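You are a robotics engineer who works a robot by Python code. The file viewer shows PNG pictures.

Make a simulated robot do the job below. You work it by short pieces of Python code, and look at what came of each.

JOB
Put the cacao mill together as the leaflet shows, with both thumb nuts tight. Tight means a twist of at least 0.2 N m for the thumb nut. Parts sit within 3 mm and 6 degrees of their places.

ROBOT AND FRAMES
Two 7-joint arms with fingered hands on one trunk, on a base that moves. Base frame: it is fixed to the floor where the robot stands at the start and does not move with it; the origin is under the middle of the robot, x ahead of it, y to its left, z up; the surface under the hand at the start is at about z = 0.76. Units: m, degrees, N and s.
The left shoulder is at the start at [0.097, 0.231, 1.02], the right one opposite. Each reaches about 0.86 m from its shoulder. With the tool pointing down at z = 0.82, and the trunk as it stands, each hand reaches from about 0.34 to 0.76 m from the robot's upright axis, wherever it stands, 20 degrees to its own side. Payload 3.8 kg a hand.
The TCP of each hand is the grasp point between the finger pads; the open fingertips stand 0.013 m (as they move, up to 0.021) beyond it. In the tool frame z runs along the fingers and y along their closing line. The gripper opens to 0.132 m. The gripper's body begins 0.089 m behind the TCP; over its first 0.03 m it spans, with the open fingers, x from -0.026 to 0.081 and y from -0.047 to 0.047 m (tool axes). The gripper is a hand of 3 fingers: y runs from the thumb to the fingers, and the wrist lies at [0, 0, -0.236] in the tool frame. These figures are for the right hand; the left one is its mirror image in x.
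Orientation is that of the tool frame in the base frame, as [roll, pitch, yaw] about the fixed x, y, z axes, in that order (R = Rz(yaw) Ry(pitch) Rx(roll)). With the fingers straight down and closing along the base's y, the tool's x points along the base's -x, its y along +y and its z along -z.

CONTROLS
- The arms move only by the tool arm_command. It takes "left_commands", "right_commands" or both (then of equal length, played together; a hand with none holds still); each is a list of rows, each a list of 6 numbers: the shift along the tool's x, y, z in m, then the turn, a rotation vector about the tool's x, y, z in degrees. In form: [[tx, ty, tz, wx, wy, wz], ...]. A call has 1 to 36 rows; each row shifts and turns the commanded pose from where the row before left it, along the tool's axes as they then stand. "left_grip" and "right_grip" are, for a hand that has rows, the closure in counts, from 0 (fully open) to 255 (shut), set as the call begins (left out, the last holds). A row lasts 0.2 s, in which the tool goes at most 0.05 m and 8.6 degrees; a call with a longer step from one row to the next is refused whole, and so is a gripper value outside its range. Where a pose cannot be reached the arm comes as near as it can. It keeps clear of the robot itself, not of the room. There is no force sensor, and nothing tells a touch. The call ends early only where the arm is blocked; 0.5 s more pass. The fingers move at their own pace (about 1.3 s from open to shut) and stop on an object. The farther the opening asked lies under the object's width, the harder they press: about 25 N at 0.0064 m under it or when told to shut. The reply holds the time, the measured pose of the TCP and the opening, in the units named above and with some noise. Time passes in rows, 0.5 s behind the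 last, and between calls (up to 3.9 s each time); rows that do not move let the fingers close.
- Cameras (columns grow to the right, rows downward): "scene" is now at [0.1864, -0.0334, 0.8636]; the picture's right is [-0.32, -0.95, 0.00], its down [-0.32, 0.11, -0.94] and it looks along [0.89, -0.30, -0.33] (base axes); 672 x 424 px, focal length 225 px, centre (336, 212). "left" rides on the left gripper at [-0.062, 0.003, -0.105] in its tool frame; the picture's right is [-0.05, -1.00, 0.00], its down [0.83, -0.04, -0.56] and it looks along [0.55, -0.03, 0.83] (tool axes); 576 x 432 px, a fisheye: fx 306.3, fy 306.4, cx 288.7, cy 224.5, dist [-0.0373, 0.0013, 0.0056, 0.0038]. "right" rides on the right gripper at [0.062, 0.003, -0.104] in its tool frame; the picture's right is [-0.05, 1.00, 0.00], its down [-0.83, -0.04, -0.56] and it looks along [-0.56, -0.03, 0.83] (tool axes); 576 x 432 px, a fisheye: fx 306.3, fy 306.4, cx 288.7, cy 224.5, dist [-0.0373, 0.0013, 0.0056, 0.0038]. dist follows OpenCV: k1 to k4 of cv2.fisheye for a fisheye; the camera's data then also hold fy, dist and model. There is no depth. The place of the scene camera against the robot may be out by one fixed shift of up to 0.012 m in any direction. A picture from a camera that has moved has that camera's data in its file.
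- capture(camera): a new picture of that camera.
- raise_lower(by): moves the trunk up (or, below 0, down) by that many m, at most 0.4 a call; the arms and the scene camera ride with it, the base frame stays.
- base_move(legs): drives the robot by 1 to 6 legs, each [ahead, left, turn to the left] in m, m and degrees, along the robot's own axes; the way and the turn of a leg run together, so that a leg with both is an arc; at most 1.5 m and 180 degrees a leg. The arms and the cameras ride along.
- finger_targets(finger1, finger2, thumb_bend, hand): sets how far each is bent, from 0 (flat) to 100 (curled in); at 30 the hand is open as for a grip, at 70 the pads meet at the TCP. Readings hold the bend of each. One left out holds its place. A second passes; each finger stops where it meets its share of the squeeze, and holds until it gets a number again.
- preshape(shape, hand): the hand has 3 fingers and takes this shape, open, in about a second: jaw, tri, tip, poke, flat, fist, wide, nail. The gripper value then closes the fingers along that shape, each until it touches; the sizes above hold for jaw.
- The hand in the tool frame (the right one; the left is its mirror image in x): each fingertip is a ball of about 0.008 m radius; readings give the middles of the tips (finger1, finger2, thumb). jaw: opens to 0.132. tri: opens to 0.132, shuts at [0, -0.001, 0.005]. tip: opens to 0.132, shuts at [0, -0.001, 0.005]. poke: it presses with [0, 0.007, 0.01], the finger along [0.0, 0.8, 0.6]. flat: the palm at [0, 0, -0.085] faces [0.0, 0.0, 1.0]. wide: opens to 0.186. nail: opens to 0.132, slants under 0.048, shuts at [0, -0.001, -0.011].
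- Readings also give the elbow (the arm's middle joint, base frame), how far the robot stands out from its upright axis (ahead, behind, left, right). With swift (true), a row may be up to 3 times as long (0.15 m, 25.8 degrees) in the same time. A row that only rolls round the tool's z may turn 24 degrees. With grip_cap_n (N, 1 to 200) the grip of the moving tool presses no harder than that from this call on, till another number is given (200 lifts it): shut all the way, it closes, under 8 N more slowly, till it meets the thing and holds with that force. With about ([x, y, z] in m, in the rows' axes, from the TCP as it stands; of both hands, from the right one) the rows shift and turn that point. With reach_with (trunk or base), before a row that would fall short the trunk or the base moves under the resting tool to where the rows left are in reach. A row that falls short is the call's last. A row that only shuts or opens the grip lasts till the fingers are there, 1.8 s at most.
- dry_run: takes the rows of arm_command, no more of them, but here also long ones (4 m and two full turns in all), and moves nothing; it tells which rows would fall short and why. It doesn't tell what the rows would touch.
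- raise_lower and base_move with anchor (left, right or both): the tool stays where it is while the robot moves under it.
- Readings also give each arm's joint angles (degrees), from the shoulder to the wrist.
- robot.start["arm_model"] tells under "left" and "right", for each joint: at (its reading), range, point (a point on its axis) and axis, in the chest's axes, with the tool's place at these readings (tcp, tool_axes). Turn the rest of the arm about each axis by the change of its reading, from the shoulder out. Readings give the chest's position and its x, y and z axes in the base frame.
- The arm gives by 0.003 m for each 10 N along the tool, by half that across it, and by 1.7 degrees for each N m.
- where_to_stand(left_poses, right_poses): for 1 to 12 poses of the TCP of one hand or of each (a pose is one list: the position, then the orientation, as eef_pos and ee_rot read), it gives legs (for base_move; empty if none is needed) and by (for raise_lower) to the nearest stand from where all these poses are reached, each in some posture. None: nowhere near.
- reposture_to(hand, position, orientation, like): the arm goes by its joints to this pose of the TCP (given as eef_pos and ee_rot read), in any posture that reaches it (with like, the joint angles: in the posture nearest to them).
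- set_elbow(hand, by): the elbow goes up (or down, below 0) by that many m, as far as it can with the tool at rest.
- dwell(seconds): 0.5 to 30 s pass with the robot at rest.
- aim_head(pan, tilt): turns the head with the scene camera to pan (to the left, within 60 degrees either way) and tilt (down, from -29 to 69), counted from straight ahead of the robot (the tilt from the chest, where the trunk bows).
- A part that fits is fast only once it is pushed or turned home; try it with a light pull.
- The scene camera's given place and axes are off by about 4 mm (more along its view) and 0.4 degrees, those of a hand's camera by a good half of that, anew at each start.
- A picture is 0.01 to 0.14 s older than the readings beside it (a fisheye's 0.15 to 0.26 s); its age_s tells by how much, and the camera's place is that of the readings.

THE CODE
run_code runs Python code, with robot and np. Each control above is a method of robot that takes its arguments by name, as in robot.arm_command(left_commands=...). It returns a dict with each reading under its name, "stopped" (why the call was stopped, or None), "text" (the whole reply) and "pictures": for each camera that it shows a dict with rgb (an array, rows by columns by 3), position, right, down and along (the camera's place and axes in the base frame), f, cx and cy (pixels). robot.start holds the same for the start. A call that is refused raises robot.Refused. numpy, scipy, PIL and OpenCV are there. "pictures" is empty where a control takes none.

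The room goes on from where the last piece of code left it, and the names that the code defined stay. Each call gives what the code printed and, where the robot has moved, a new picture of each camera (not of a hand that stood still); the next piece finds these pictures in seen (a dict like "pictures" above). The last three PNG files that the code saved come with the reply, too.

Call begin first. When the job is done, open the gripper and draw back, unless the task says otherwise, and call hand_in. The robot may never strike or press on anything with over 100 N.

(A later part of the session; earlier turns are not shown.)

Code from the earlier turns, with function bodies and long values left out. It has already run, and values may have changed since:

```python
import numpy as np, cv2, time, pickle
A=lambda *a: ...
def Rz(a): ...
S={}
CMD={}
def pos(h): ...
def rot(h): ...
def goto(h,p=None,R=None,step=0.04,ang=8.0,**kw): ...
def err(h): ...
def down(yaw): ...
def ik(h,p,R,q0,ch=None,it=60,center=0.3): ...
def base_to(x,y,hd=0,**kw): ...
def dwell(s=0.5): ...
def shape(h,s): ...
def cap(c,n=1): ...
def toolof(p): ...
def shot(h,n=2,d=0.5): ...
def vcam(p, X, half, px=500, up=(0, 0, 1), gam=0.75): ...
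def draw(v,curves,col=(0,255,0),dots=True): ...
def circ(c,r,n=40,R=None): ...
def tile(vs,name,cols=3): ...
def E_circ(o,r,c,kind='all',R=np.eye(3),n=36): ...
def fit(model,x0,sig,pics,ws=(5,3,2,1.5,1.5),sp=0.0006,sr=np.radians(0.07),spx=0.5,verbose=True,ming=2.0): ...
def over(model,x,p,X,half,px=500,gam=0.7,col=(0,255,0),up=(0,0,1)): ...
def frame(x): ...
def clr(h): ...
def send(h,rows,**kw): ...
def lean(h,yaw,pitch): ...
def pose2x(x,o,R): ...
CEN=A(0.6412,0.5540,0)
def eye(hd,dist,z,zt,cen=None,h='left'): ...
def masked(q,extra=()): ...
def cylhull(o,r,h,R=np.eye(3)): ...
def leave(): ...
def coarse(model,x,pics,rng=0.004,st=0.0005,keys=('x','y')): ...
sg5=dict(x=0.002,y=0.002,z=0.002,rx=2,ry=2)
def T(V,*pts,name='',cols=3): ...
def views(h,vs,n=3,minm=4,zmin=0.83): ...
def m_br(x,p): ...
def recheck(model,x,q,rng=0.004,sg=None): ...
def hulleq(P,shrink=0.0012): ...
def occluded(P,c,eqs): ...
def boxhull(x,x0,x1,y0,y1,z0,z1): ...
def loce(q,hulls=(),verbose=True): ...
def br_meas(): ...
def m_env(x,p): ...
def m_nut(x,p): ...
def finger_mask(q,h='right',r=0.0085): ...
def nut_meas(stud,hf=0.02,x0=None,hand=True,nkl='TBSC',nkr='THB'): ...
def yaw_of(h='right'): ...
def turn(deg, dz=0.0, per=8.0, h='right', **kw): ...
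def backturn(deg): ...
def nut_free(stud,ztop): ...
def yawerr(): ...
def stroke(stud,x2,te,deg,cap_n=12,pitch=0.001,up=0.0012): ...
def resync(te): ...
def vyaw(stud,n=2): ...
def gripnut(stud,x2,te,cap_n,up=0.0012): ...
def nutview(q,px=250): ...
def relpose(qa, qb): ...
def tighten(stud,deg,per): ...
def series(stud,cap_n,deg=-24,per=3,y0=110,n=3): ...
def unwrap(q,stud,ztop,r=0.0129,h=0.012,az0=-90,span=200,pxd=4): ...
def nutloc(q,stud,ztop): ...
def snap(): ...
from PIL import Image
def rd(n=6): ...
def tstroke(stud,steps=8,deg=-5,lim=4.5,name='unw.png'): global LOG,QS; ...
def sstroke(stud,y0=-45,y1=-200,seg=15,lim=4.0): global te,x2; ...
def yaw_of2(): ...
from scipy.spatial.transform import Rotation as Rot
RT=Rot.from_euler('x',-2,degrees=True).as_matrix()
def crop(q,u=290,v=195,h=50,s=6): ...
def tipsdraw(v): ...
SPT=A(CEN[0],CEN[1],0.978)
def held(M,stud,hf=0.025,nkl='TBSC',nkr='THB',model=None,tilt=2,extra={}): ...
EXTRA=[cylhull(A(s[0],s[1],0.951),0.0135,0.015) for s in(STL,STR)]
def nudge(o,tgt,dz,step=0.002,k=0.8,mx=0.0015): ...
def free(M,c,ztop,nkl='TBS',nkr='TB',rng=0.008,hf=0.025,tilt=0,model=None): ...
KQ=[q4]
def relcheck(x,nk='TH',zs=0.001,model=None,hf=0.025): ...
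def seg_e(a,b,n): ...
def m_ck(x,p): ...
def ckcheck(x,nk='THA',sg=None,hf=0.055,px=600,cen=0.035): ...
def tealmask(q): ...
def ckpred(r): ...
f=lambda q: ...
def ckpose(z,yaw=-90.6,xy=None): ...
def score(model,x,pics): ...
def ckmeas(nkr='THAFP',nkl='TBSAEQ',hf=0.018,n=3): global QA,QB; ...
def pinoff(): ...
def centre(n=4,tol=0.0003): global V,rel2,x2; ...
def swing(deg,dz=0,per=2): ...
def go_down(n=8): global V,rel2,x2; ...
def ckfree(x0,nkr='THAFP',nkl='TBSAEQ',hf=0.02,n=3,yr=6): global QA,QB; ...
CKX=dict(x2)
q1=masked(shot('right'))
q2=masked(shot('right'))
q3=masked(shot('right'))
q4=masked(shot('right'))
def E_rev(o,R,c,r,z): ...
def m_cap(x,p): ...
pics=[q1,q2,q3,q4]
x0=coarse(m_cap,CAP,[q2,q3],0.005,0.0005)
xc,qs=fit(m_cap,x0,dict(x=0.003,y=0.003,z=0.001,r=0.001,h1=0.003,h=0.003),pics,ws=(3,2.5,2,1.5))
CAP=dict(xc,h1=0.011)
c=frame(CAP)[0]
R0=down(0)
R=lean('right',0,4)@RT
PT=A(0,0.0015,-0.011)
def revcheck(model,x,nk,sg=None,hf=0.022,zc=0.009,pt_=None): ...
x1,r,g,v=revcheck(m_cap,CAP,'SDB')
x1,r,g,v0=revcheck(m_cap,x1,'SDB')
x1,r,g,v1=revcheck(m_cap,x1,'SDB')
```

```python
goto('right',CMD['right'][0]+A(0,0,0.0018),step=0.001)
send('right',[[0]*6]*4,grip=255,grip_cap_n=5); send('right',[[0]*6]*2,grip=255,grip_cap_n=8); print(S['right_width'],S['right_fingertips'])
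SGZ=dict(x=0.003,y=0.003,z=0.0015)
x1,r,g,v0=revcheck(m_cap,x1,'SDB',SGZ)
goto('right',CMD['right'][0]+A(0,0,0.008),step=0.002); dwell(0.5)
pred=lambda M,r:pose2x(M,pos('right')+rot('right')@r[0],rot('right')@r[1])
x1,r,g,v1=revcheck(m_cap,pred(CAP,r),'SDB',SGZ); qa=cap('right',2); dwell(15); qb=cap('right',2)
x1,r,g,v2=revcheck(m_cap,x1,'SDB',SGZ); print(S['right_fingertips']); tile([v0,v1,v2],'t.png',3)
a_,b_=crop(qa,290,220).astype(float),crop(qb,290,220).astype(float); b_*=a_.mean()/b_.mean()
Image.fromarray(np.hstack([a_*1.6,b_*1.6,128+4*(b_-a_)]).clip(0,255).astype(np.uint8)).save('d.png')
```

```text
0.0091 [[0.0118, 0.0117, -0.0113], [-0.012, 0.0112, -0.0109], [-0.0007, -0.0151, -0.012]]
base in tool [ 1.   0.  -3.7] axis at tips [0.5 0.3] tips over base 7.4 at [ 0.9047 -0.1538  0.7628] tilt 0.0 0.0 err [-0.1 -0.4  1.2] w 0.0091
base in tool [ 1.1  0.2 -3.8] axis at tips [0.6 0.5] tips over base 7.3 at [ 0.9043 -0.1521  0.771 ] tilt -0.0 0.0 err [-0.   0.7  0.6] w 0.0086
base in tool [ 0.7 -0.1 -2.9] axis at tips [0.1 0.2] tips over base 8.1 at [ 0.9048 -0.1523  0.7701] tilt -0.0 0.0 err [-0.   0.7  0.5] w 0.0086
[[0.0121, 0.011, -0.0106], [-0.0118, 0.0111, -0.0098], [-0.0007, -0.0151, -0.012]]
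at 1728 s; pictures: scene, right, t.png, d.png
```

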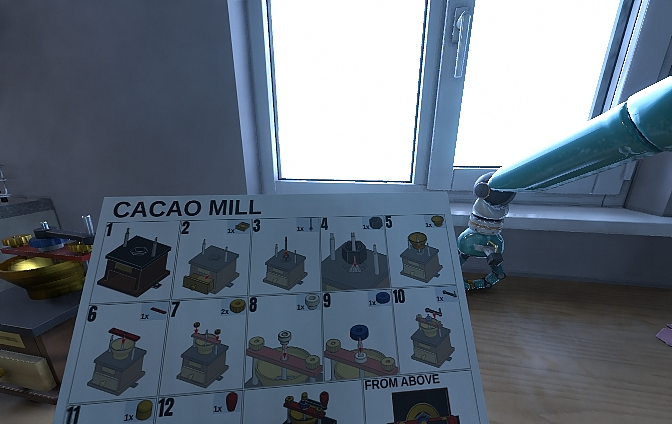

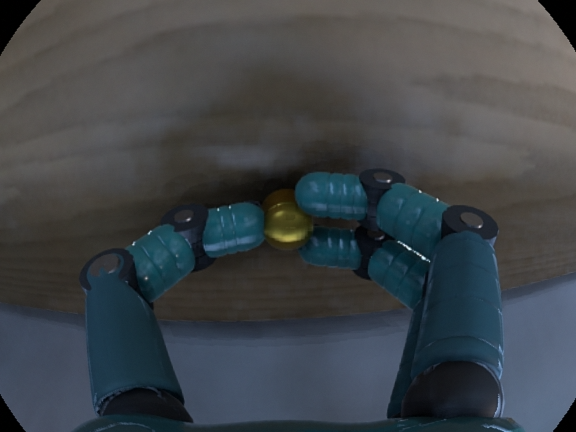

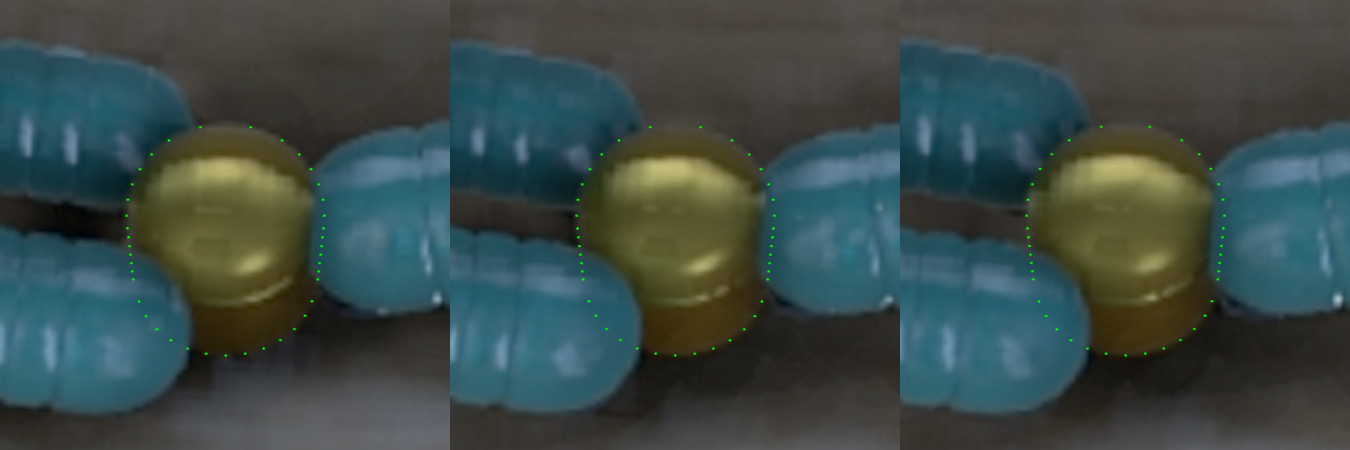

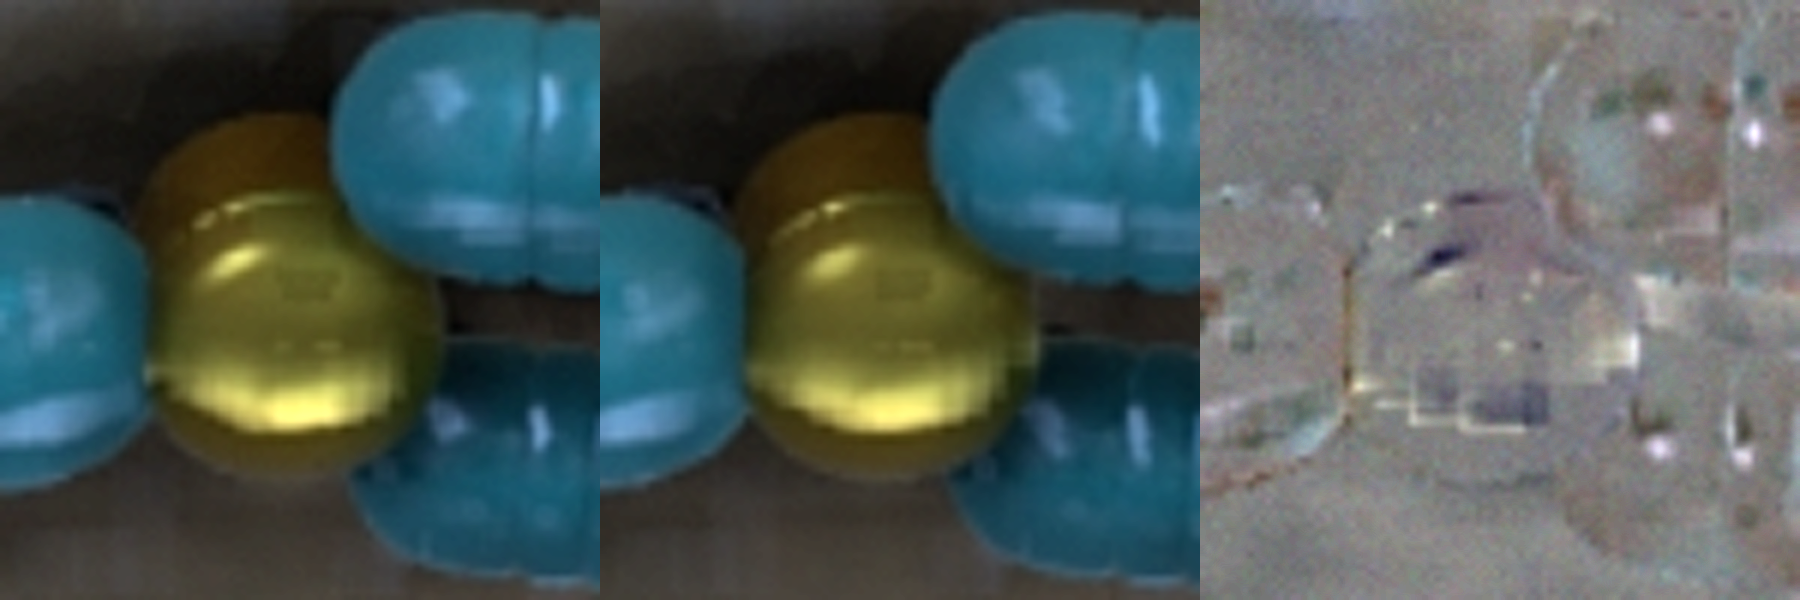

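```python
rel=(0.5*(r[0]+A(0.0011,0.0002,-0.0038)),r[1]); RP=CMD['right'][1]
goto('right',CMD['right'][0]+A(-0.015,0,0.06),step=0.012); goto('right',A(0.83,-0.18,1.0),step=0.03)
goto('right',A(0.74,-0.12,1.14),step=0.03); print(S['right_width'])
base_to(0.10,0.03,25); base_to(0.10,0.645,26); base_to(0.14,0.645,26); print(S['robot x, y, heading'],S['right_width'],pos('right'))
p,Rl=eye(-35,0.21,0.995,0.975)
goto('left',p+A(-0.08,0.16,0.13),Rl); goto('left',p+A(-0.03,0.02,0.02),Rl); goto('left',p,Rl,step=0.02)
PIN=SPT+A(-0.0001,-0.003,0); R=Rz(-38)@RP
goto('right',A(PIN[0],PIN[1],1.06)-R@rel[0],R,step=0.03); goto('right',A(PIN[0],PIN[1],0.995)-R@rel[0],step=0.015); dwell(0.5)
def revmeas(model,M,tgt,nkr='SDB',nkl='SDB',hf=0.022,tilt=1.5,n=3,rt=0.003,zc=0.0):
    global QA,QB
    qr,ql=cap('right',n),cap('left',n); pc,Rc=CMD['right']; o=pc+Rc@rel[0]
    hl=[cylhull(o+A(0,0,M['h']),M['r']+0.001,M['h']),boxhull(CKX,-0.012,0.093,-0.012,0.012,-0.013,0.001)]+EXTRA; a=loce(ql,hl,False); b=loce(qr,hl,False)
    pt,Rt=toolof(b); x0=pose2x(M,pt+Rt@rel[0],Rt@rel[1]); a['nk']=nkl; b['nk']=nkr; tealmask(a); tealmask(b)
    x2=coarse(model,x0,[a,b],0.002,0.0005,('x','y','z'))
    x2,_=fit(model,x2,dict(sg5,rx=tilt,ry=tilt),[a,b],ws=(2,1.5),sp=0.0003,sr=0.0003,verbose=False); o,R=frame(x2); QA,QB=a,b
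    print('base',np.round((o-tgt)*1000,2),'axis',np.round(np.degrees(R[:2,2]),1),'tool err',np.round((pt-pc)*1000,1),'rel',np.round(Rt.T@(o-pt)*1000,1),'w',S['right_width'])
    V=[draw(over(model,x2,q,o+A(0,0,zc),hf,600,gam=0.7),[circ(tgt,rt,12)],(255,0,0)) for q in(b,a)]
    return x2,(Rt.T@(o-pt),Rt.T@R),V
x2,rel2,V=revmeas(m_cap,CAP,PIN,hf=0.028,zc=-0.005); tile(V,'t.png',2)
```

```text
0.009
[ 0.1404  0.6454 26.1   ] 0.0089 [0.6803 0.5237 1.1397]
base [ 1.79 -1.92 15.6 ] axis [1.5 1.4] tool err [ 1.1 -0.5  0.6] rel [-0.4 -0.7 -1.3] w 0.0081
at 1751 s; pictures: scene, right, left, t.png
```

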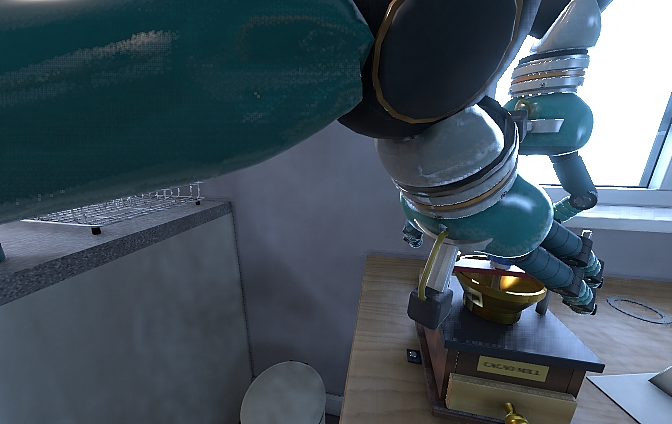

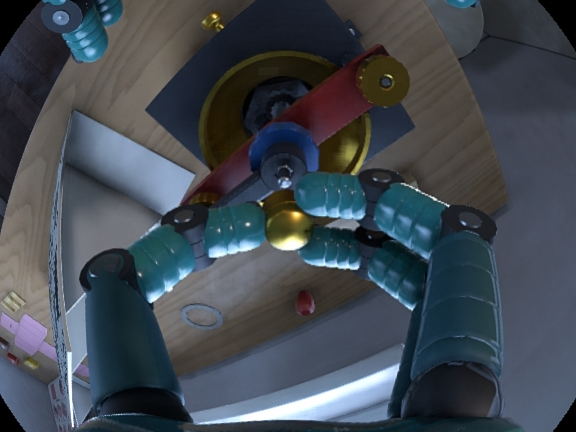

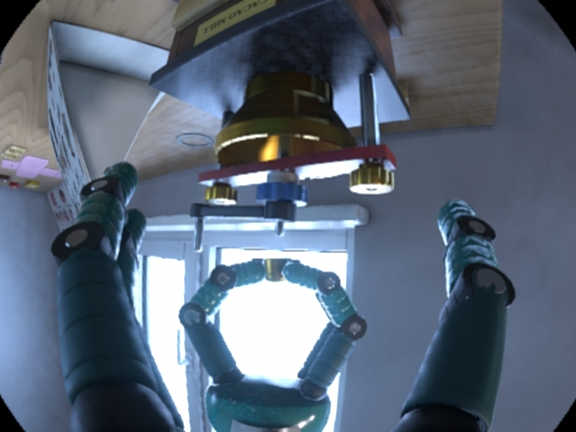

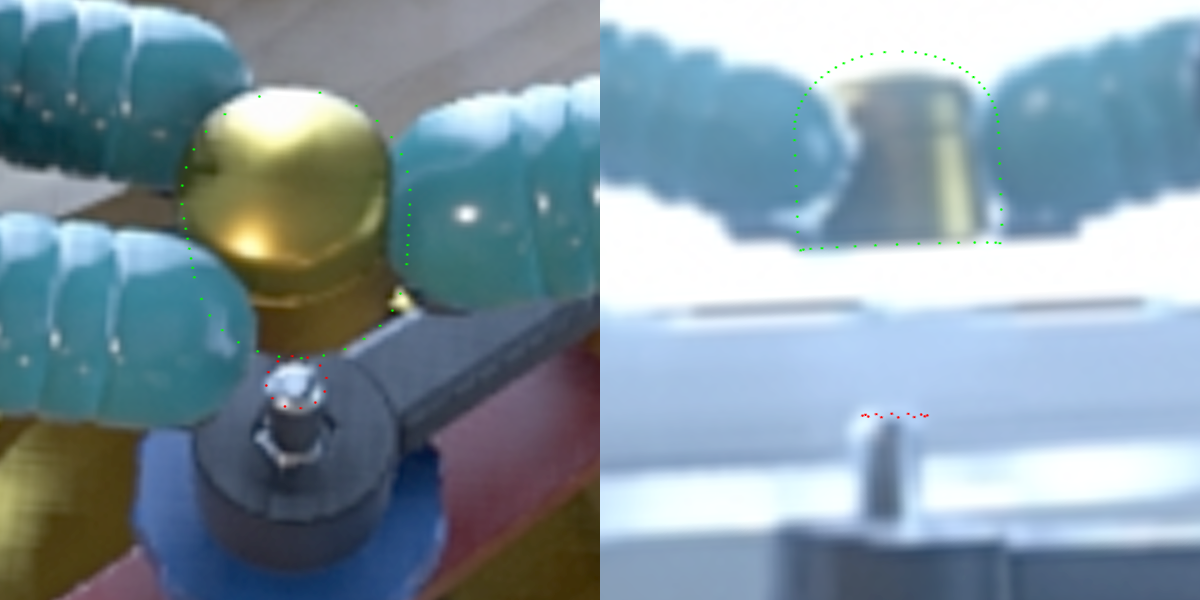

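```python
rel=rel2
def retilt(ax_now,ax_want,about):
    a=np.array(ax_now,float); b=np.array(ax_want,float); w=np.cross(a/np.linalg.norm(a),b/np.linalg.norm(b)); Rr=Rot.from_rotvec(w).as_matrix()
    p0,R0=CMD['right']; c=p0+R0@about; goto('right',c+Rr@(p0-c),Rr@R0,step=0.002,ang=1.5)
AX=A(0,-np.sin(np.radians(1.2)),1)
retilt(frame(x2)[1][:,2],AX,rel[0])
nudge(frame(x2)[0],PIN,-0.0125,step=0.003,k=0.9,mx=0.003)
x2,rel2,V=revmeas(m_cap,CAP,PIN,hf=0.02,zc=0.001); tile(V,'t.png',2)
```

```text
base [ 1.13 -0.09  1.51] axis [ 2.1 -2. ] tool err [ 1.3 -0.6 -0.5] rel [-0.8 -0.1 -0.7] w 0.0083
at 1755 s; pictures: scene, right, t.png
```

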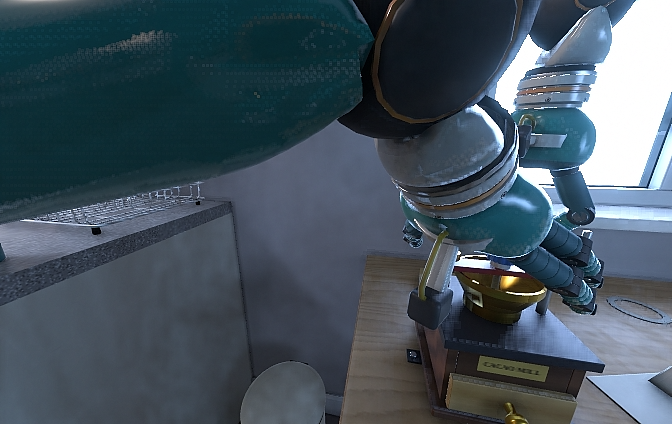

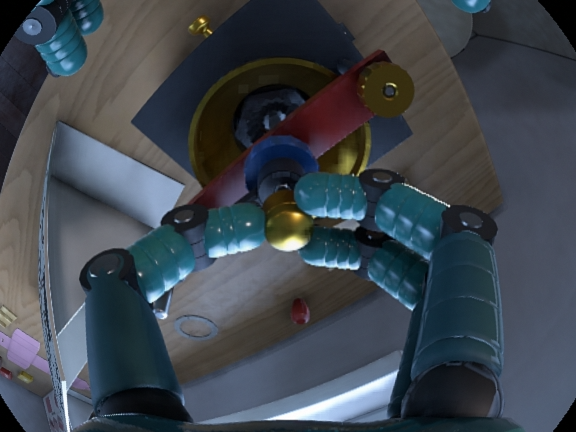

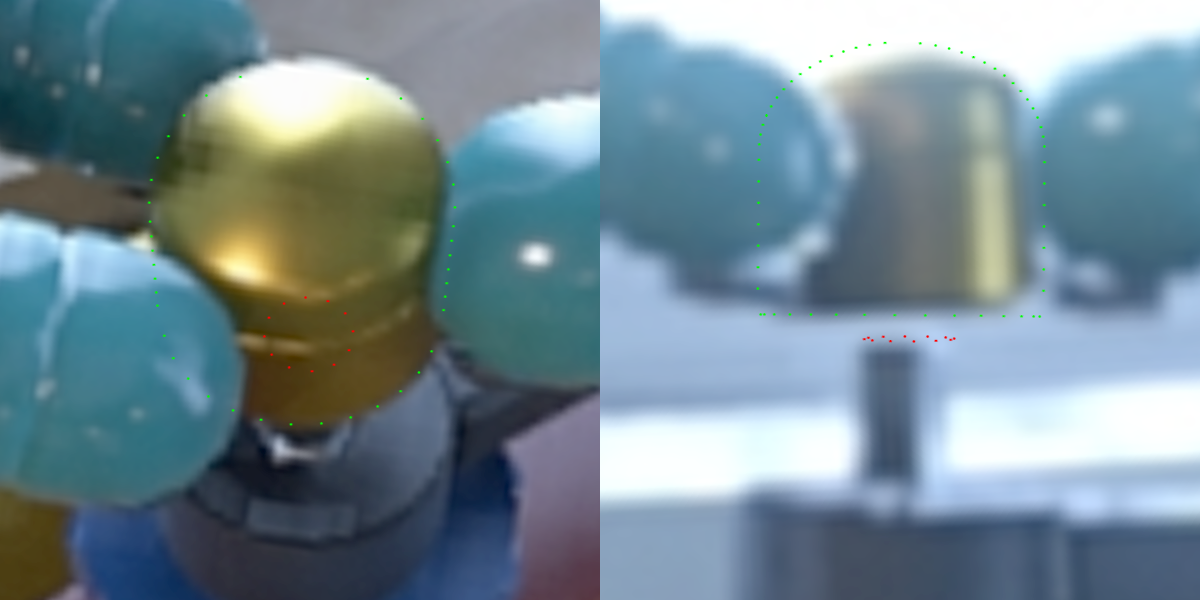

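```python
rel=rel2; TP=PIN+A(0.0003,0,0)
nudge(frame(x2)[0],TP,0,k=0.9); x2,rel2,V=revmeas(m_cap,CAP,PIN,hf=0.02,zc=0.001,n=2)
VV=[]
for i in range(7):
    dz=max(-0.002,CKX['z']-x2['z']-0.001); o=frame(x2)[0]; d=np.clip((TP-o)[:2],-0.0006,0.0006)*0.5
    goto('right',CMD['right'][0]+A(d[0],d[1],dz),step=0.001); z0=x2['z']; x2,rel2,V=revmeas(m_cap,CAP,PIN,hf=0.02,zc=0.001,n=2); VV.append(V[1])
    if rel2[0][2]<rel[0][2]-0.0015 or err('right')[0][2]>2.5 or x2['z']<CKX['z']+0.0003: break
tile(V,'t.png',2); tile(VV,'v.png',4)
```

```text
base [0.03 0.07 1.76] axis [ 2.2 -1.8] tool err [ 1.1 -0.9 -0.6] rel [-0.5  0.1 -1.1] w 0.0082
base [ 0.63  0.26 -0.3 ] axis [ 2.2 -2.9] tool err [ 1.6 -0.7 -0.3] rel [-0.4  0.1 -0.8] w 0.0082
base [-0.15  0.08 -2.69] axis [ 2.3 -5.1] tool err [ 1.  -0.5 -0.4] rel [-0.5 -0.1 -0.5] w 0.0082
base [ 0.02  0.07 -4.42] axis [ 4.3 -2.9] tool err [ 1.  -0.3 -0. ] rel [-0.6 -0.3 -0.3] w 0.0082
base [-0.06 -0.27 -6.78] axis [ 4.1 -4.6] tool err [ 0.9 -0.2  0. ] rel [-0.7 -0.7  0. ] w 0.0082
base [  0.86  -0.59 -10.2 ] axis [-1.1 -0.8] tool err [ 0.8 -0.2 -0.4] rel [-1.6 -0.7  1.1] w 0.0082
at 1760 s; pictures: scene, right, t.png
```

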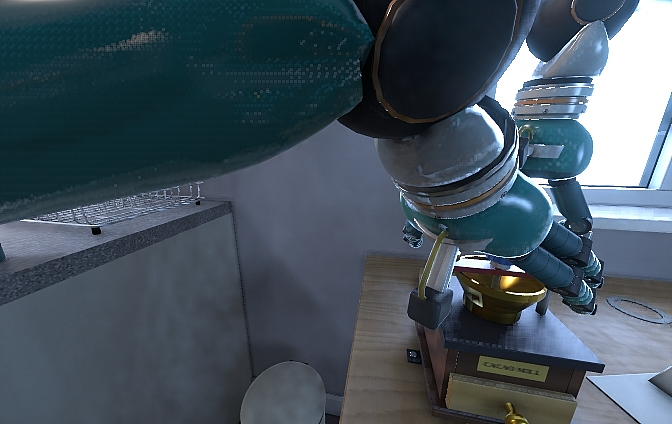

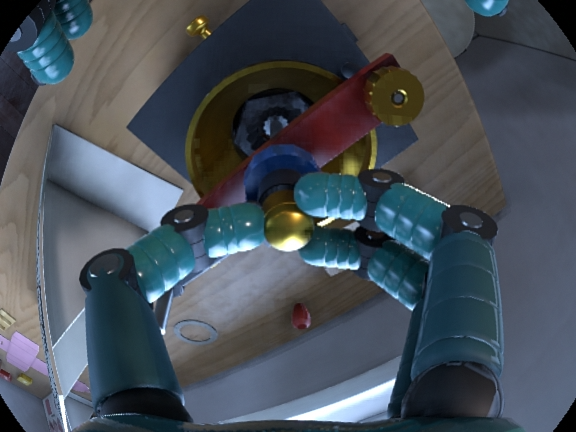

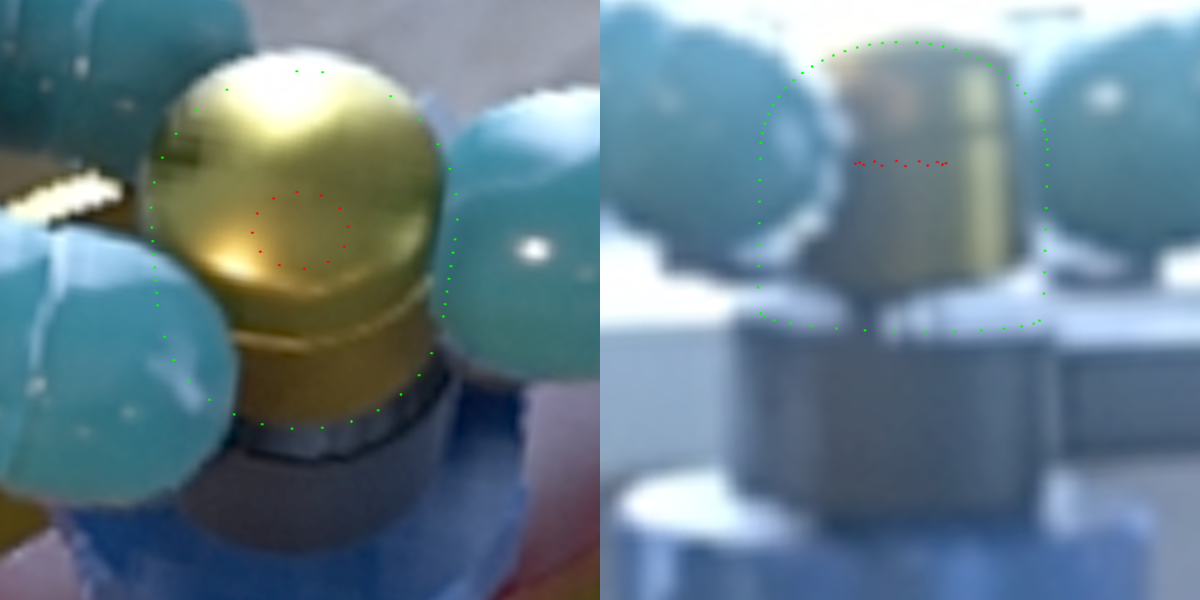

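```python
goto('right',CMD['right'][0]+A(0,0,-0.0033),step=0.001); dwell(0.5); print(err('right')[0])
l0=loce(cap('left',2),EXTRA,False)
send('right',[[0]*6]*3,grip=215,grip_cap_n=4); send('right',[[0]*6]*2,grip=196)
goto('right',CMD['right'][0]+A(0,0,0.022),step=0.005); dwell(0.5)
hl=[cylhull(A(PIN[0],PIN[1],0.986),0.011,0.02),boxhull(CKX,-0.012,0.093,-0.012,0.012,-0.013,0.001)]+EXTRA
l1=loce(cap('left',3),hl,False); r1=loce(cap('right',3),hl,False)
xc=dict(CAP,x=PIN[0],y=PIN[1],z=CKX['z'],rx=1.5,ry=0); C=A(PIN[0],PIN[1],0.972)
tile([vcam(l0,C,0.022,600),over(m_cap,xc,l1,C,0.022,600),over(m_cap,xc,r1,C,0.022,600)],'t.png',3)
```

```text
[1.6857 0.239  0.26  ]
at 1767 s; pictures: scene, right, t.png
```

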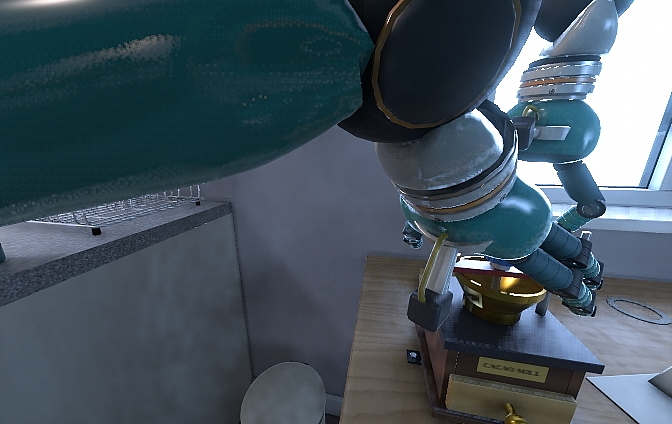

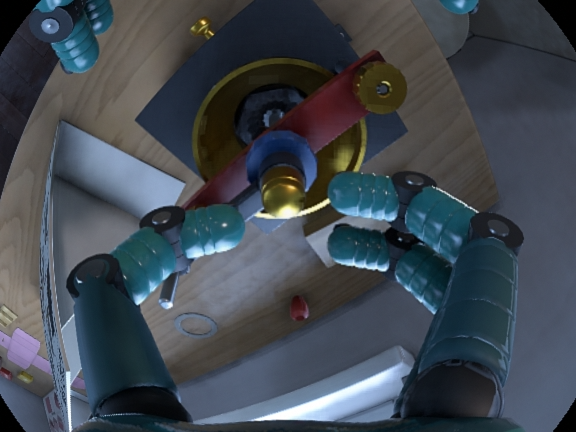

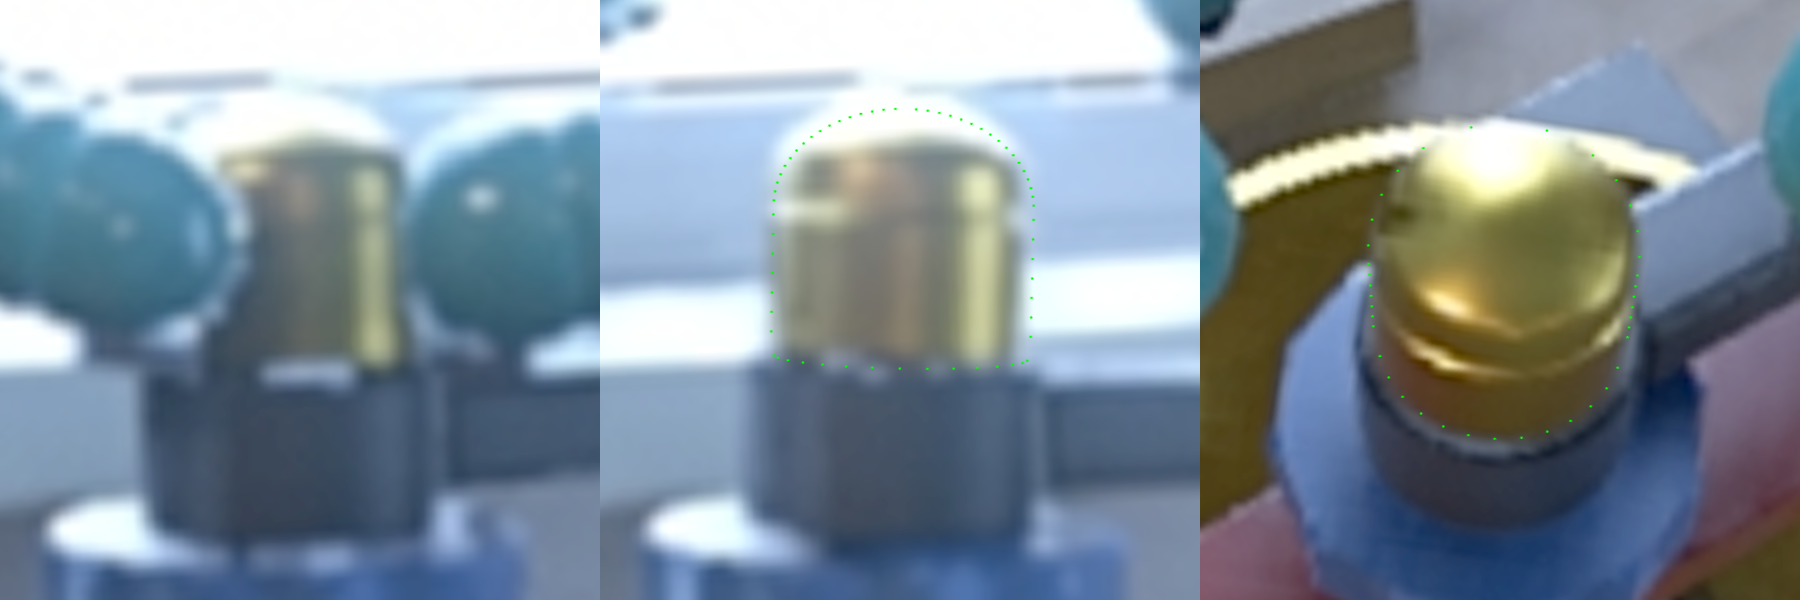

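```python
R=down(-38)
goto('right',A(CMD['right'][0][0],CMD['right'][0][1],1.0),R,step=0.006)
send('right',[[0]*6]*4,grip=250,grip_cap_n=12); th=np.array(S['right_fingertips'][2]); print(S['right_fingertips'])
PP=A(0,th[1]+0.001,0)
goto('right',A(PIN[0],PIN[1]-0.0003,0.992)-R@PP,step=0.004); dwell(0.5); e0=err('right')[0]; print(e0)
goto('right',CMD['right'][0]-A(e0[0],e0[1],0)*0.001*0.6+A(0,0,-0.004),step=0.002)
for i in range(8):
    goto('right',CMD['right'][0]+A(0,0,-0.0012),step=0.0012); e=err('right')[0]; print(round(pos('right')[2],4),np.round(e,1),S['right_fingertips'][2])
    if e[2]>3.0: break
l0=loce(cap('left',2),hl,False)
goto('right',CMD['right'][0]+A(0,0,0.006),step=0.0015); goto('right',CMD['right'][0]+A(0,0,0.03),step=0.01,grip=190); dwell(0.5)
l1=loce(cap('left',3),hl,False); r1=loce(cap('right',3),hl,False)
tile([over(m_cap,xc,l0,C,0.025,600),over(m_cap,xc,l1,C,0.025,600),over(m_cap,xc,r1,C,0.025,600)],'t.png',3)
```

```text
[[0.0119, 0.009, -0.0112], [-0.012, 0.009, -0.0119], [-0.0004, -0.0104, -0.0122]]
[ 1.0015 -1.2462 -2.7   ]
0.9859 [ 2.2 -1.5 -0.9] [-0.0004, -0.0104, -0.0122]
0.9843 [ 0.3 -1.5 -1.3] [-0.0004, -0.0104, -0.0122]
0.9837 [ 1.8 -1.  -0.7] [-0.0004, -0.0104, -0.0122]
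0.9833 [ 1.7 -0.9  0.1] [-0.0004, -0.0104, -0.0122]
0.9821 [ 1.7 -0.   0.1] [0.0008, -0.0101, -0.0132]
0.9817 [ 1.7 -0.1  0.9] [0.0008, -0.0101, -0.0132]
0.9815 [ 1.7 -0.1  1.9] [0.0008, -0.0101, -0.0132]
0.9819 [ 2.  -0.   3.5] [0.0008, -0.0101, -0.0132]
at 1779 s; pictures: scene, right, t.png
```

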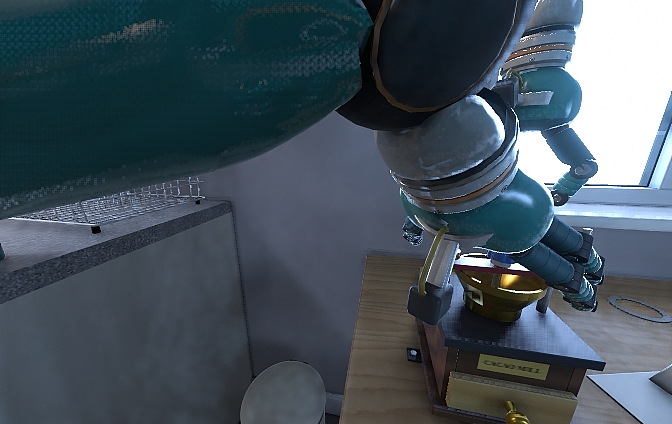

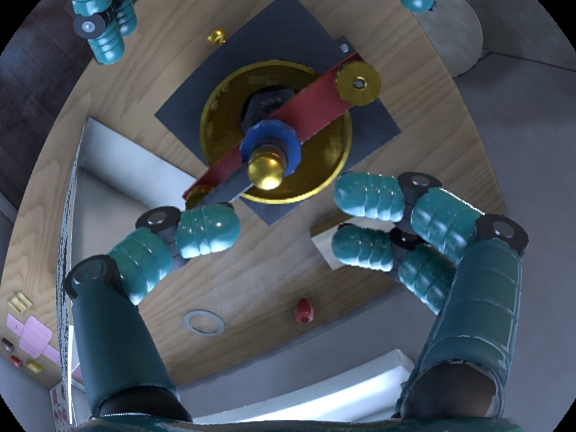

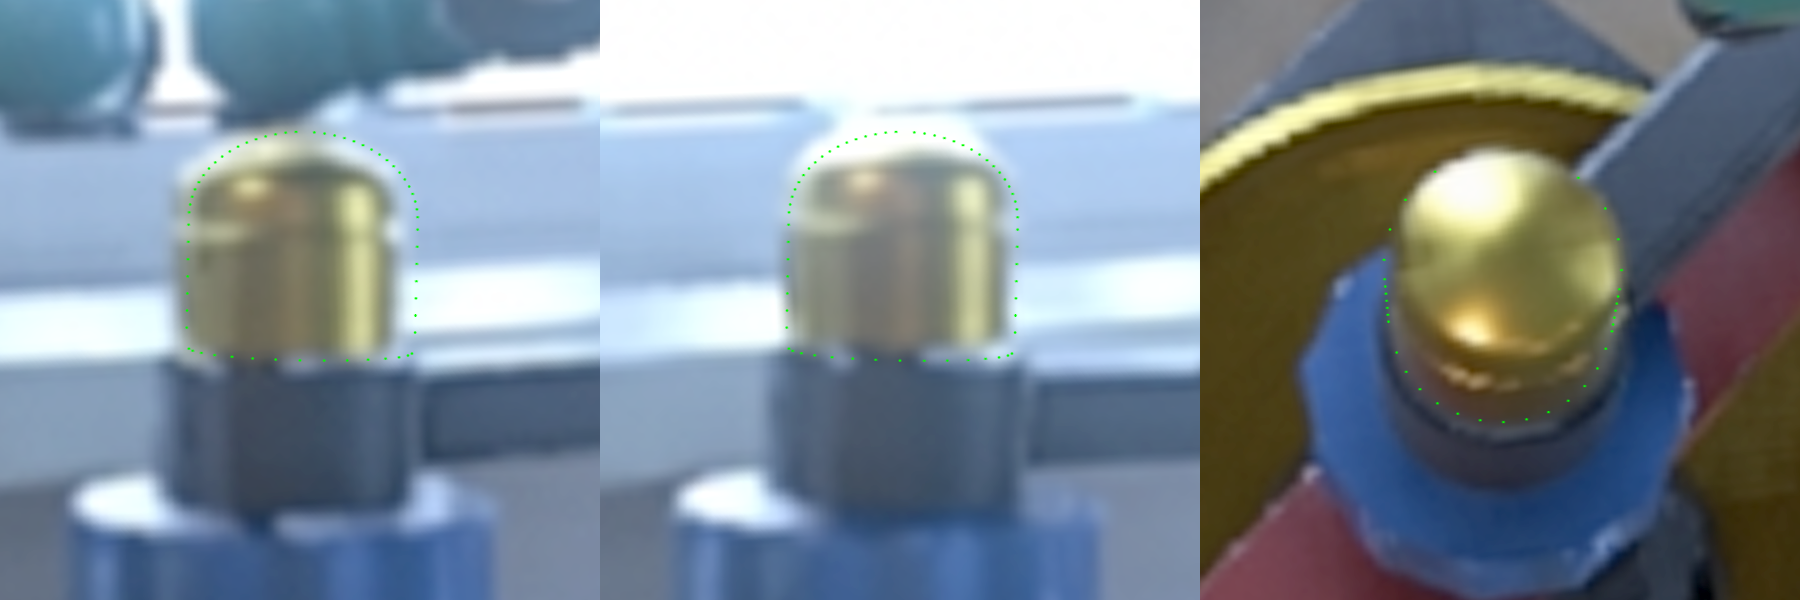

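```python
goto('right',A(CEN[0],CEN[1],1.07),down(0),step=0.02); shape('right','jaw'); send('right',[[0]*6]*3,grip=160,grip_cap_n=10); leave()
base_to(0.14,0.53,26); base_to(0.185,0.53,26); print(S['robot x, y, heading'],S['stopped'])
KN=A(0.9216,0.3616,0.785)
for pt in(8,10,12):
    q,e,m,el=ik('right',A(KN[0],KN[1],0.797),lean('right',0,pt),S['right_joint angles']); print(pt,np.round(q),round(e,4),round(m),el)
R=lean('right',0,10)
goto('right',A(0.82,0.37,1.12),R); goto('right',A(0.87,0.36,0.95),step=0.03); print(clr('right'),S['right_elbow'])
goto('right',A(0.87,0.36,0.86),step=0.02); q1=masked(shot('right')); print(clr('right'),S['right_elbow'])
goto('right',A(0.86,0.365,0.83),lean('right',0,22),step=0.02); q2=masked(shot('right')); print(clr('right'),S['right_elbow'])
tile([vcam(q,KN,0.033,600) for q in(q1,q2)],'t.png',2)
```

```text
[ 0.1848  0.5313 26.1   ] None
8 [ 67.  57. -66.  46.  85. -67. -61.] 0.0 44 [0.6223 0.253  1.1125]
10 [ 66.  59. -67.  50.  83. -65. -57.] 0.0 48 [0.6199 0.2422 1.1148]
12 [ 66.  60. -68.  54.  82. -63. -55.] 0.0 52 [0.6176 0.2329 1.117 ]
[np.float64(0.25), np.float64(0.211), np.float64(0.219)] [0.5976 0.1875 1.26  ]
[np.float64(0.21), np.float64(0.154), np.float64(0.204)] [0.6106 0.2015 1.2231]
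[np.float64(0.209), np.float64(0.111), np.float64(0.143)] [0.6024 0.187  1.2183]
at 1802 s; pictures: scene, right, left, t.png
```

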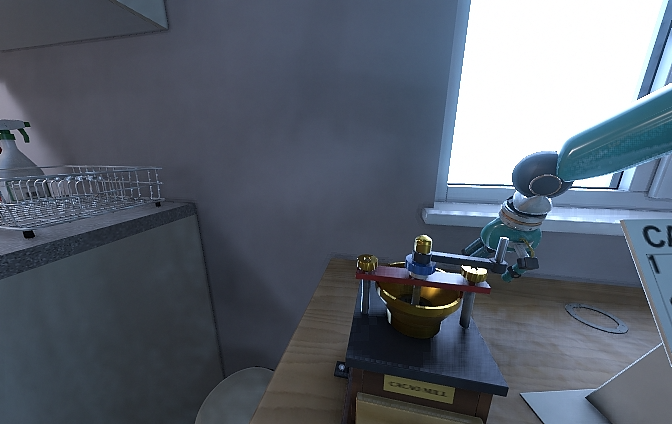

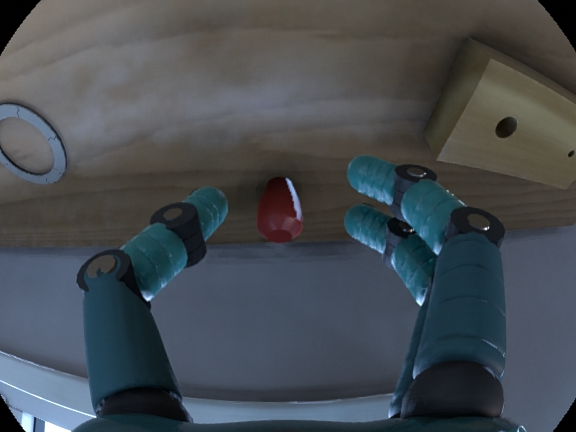

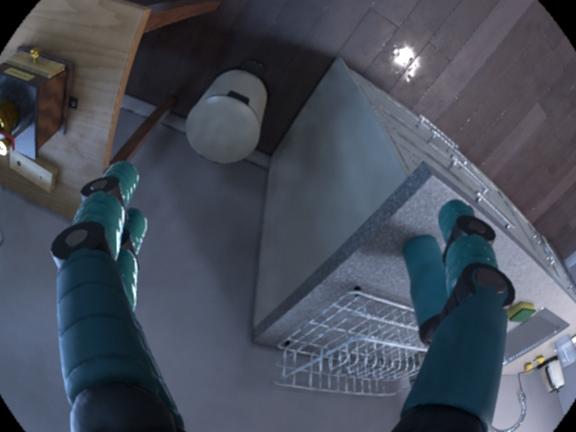

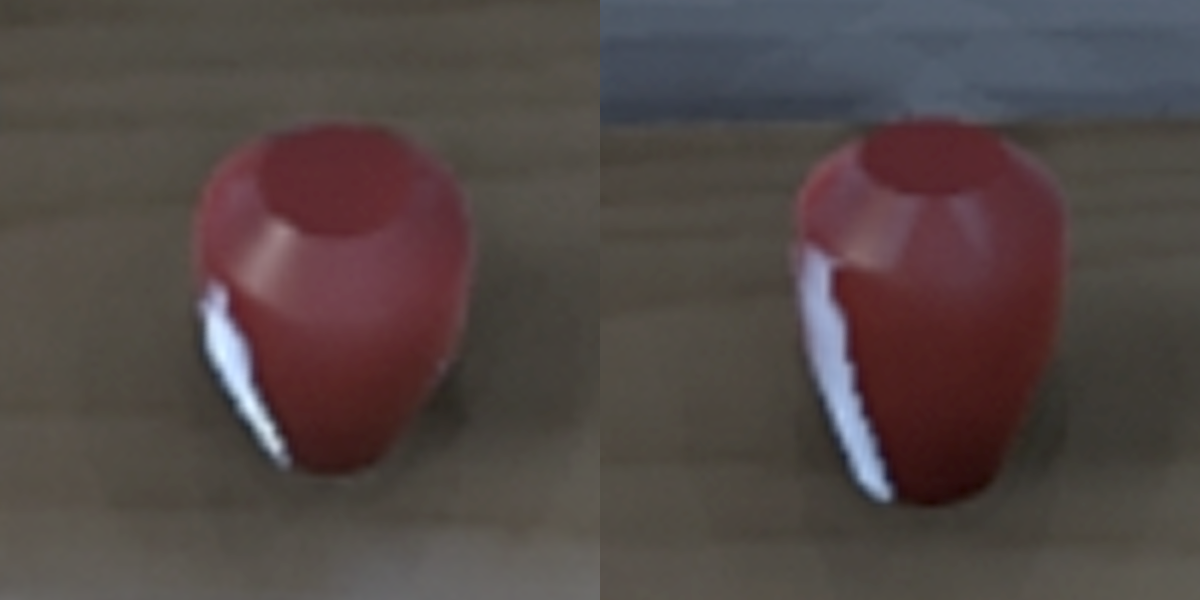

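```python
goto('right',A(0.87,0.40,0.86),lean('right',-30,22),step=0.02); goto('right',A(0.885,0.425,0.835),lean('right',-58,30),step=0.02); q3=masked(shot('right')); print(clr('right'))
def kprof(x):
    zs=[0,x['z1'],x['z2'],x['h']]; rs=[x['r0'],x['r1'],x['r'],x['r3']]; Z=[];Rr=[]
    for i,n in enumerate((8,8,6)):
        t=np.linspace(0,1,n,endpoint=False); Z+=list(zs[i]+(zs[i+1]-zs[i])*t); Rr+=list(rs[i]+(rs[i+1]-rs[i])*t)
    return np.array(Rr+[rs[-1]]),np.array(Z+[zs[-1]])
def m_kn(x,p):
    c=p['position']; o,R=frame(x); k=p.get('nk','SDB'); es=[]; r,z=kprof(x)
    if 'S' in k: es+=E_rev(o,R,c,r,z)
    if 'D' in k: es.append(E_circ(o+R[:,2]*x['h'],x['r3'],c,'all',R,24))
    if 'B' in k: es.append(E_circ(o,x['r0'],c,'near',R,24))
    return es
KNOB=dict(x=0.9216,y=0.3585,z=0.761,yaw=0,rx=0,ry=0,r0=0.008,z1=0.021,r1=0.0137,z2=0.036,r=0.0143,h=0.043,r3=0.0075)
pics=[q1,q2,q3,KQ[0]]
for q in pics: q['nk']='SDB'
x0=coarse(m_kn,KNOB,[q1,q2,q3],0.005,0.0005)
xk,qs=fit(m_kn,x0,dict(x=0.003,y=0.003,z=0.001,r0=0.002,z1=0.004,r1=0.002,z2=0.003,r=0.002,h=0.003,r3=0.002),pics,ws=(4,3,2.5,2,1.5))
tile([over(m_kn,xk,q,frame(xk)[0]+A(0,0,0.022),0.03,450) for q in qs],'t.png',4)
```

```text
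[np.float64(0.16), np.float64(0.137), np.float64(0.24)]
x=0.9236(0.0005) y=0.3578(0.0004) z=0.7604(0.0006) r0=0.0089(0.0001) z1=0.0179(0.0005) r1=0.0140(0.0001) z2=0.0370(0.0003) r=0.0143(0.0001) h=0.0420(0.0003) r3=0.0078(0.0001)
  views: ['64/0.22', '78/0.21', '76/0.22', '62/0.18'] dpos mm [0.6 0.3 0.9 0.5]
at 1805 s; pictures: scene, right, t.png
```

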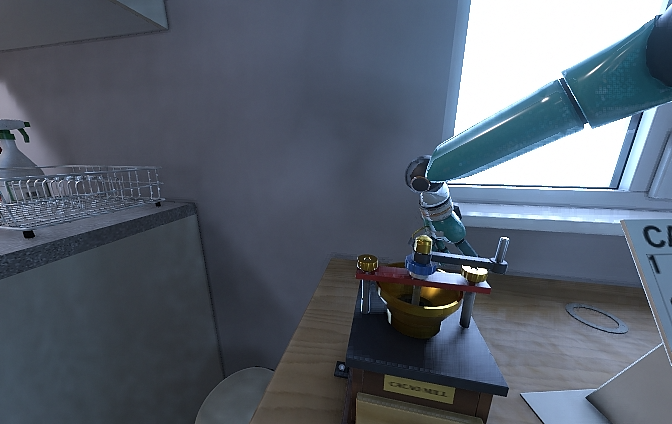

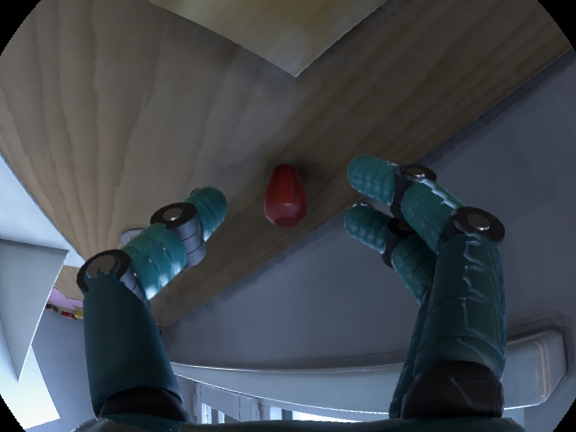

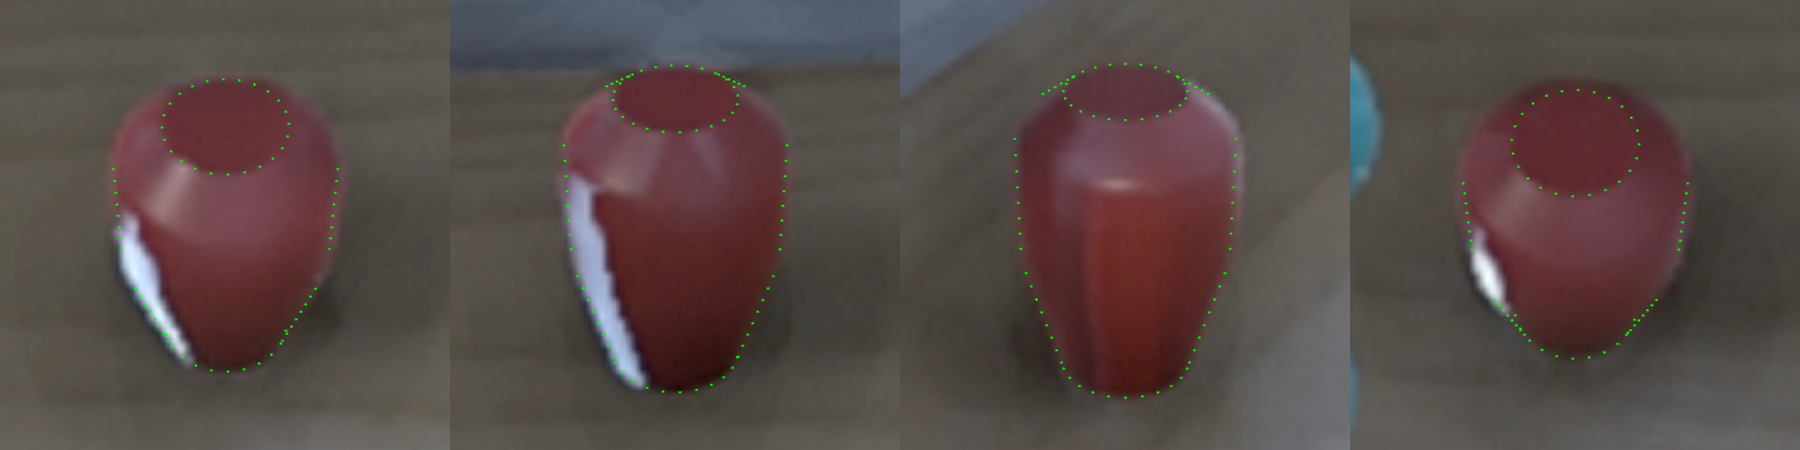

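```python
KNOB=dict(xk); c=frame(KNOB)[0]; R0=down(0); R=lean('right',0,12)@RT; PT=A(0,0.0013,0.0045)
goto('right',A(0.88,0.40,0.86),lean('right',-30,20),step=0.02)
goto('right',A(c[0]-0.012,c[1],0.85)-R@PT,R,step=0.02,grip=168)
goto('right',A(c[0],c[1],0.82)-R@PT,R,step=0.01); dwell(0.5)
x1,r,g,v0=revcheck(m_kn,KNOB,'SDB',hf=0.035,zc=0.022); print(clr('right'))
goto('right',CMD['right'][0]+R0@A(g[0]-PT[0],g[1]-PT[1],0)*0.8,step=0.002)
goto('right',CMD['right'][0]+A(0,0,-0.0315),step=0.005); dwell(0.5)
x1,r,g,v1=revcheck(m_kn,x1,'SDB',hf=0.035,zc=0.022); print(clr('right')); tile([v0,v1],'t.png',2)
```

```text
base in tool [12.6 -0.9 60.5] axis at tips [0.5 1.4] tips over base 57.4 at [0.9225 0.3576 0.7609] tilt 0.0 0.0 err [-0.6 -0.8 -1.8] w 0.0453
[np.float64(0.156), np.float64(0.125), np.float64(0.235)]
base in tool [ 6.1  1.6 29.7] axis at tips [0.7 2.6] tips over base 25.8 at [0.9225 0.3571 0.7604] tilt 0.0 0.0 err [-0.2 -2.1 -2.5] w 0.0453
[np.float64(0.139), np.float64(0.106), np.float64(0.233)]
at 1811 s; pictures: scene, right, t.png
```

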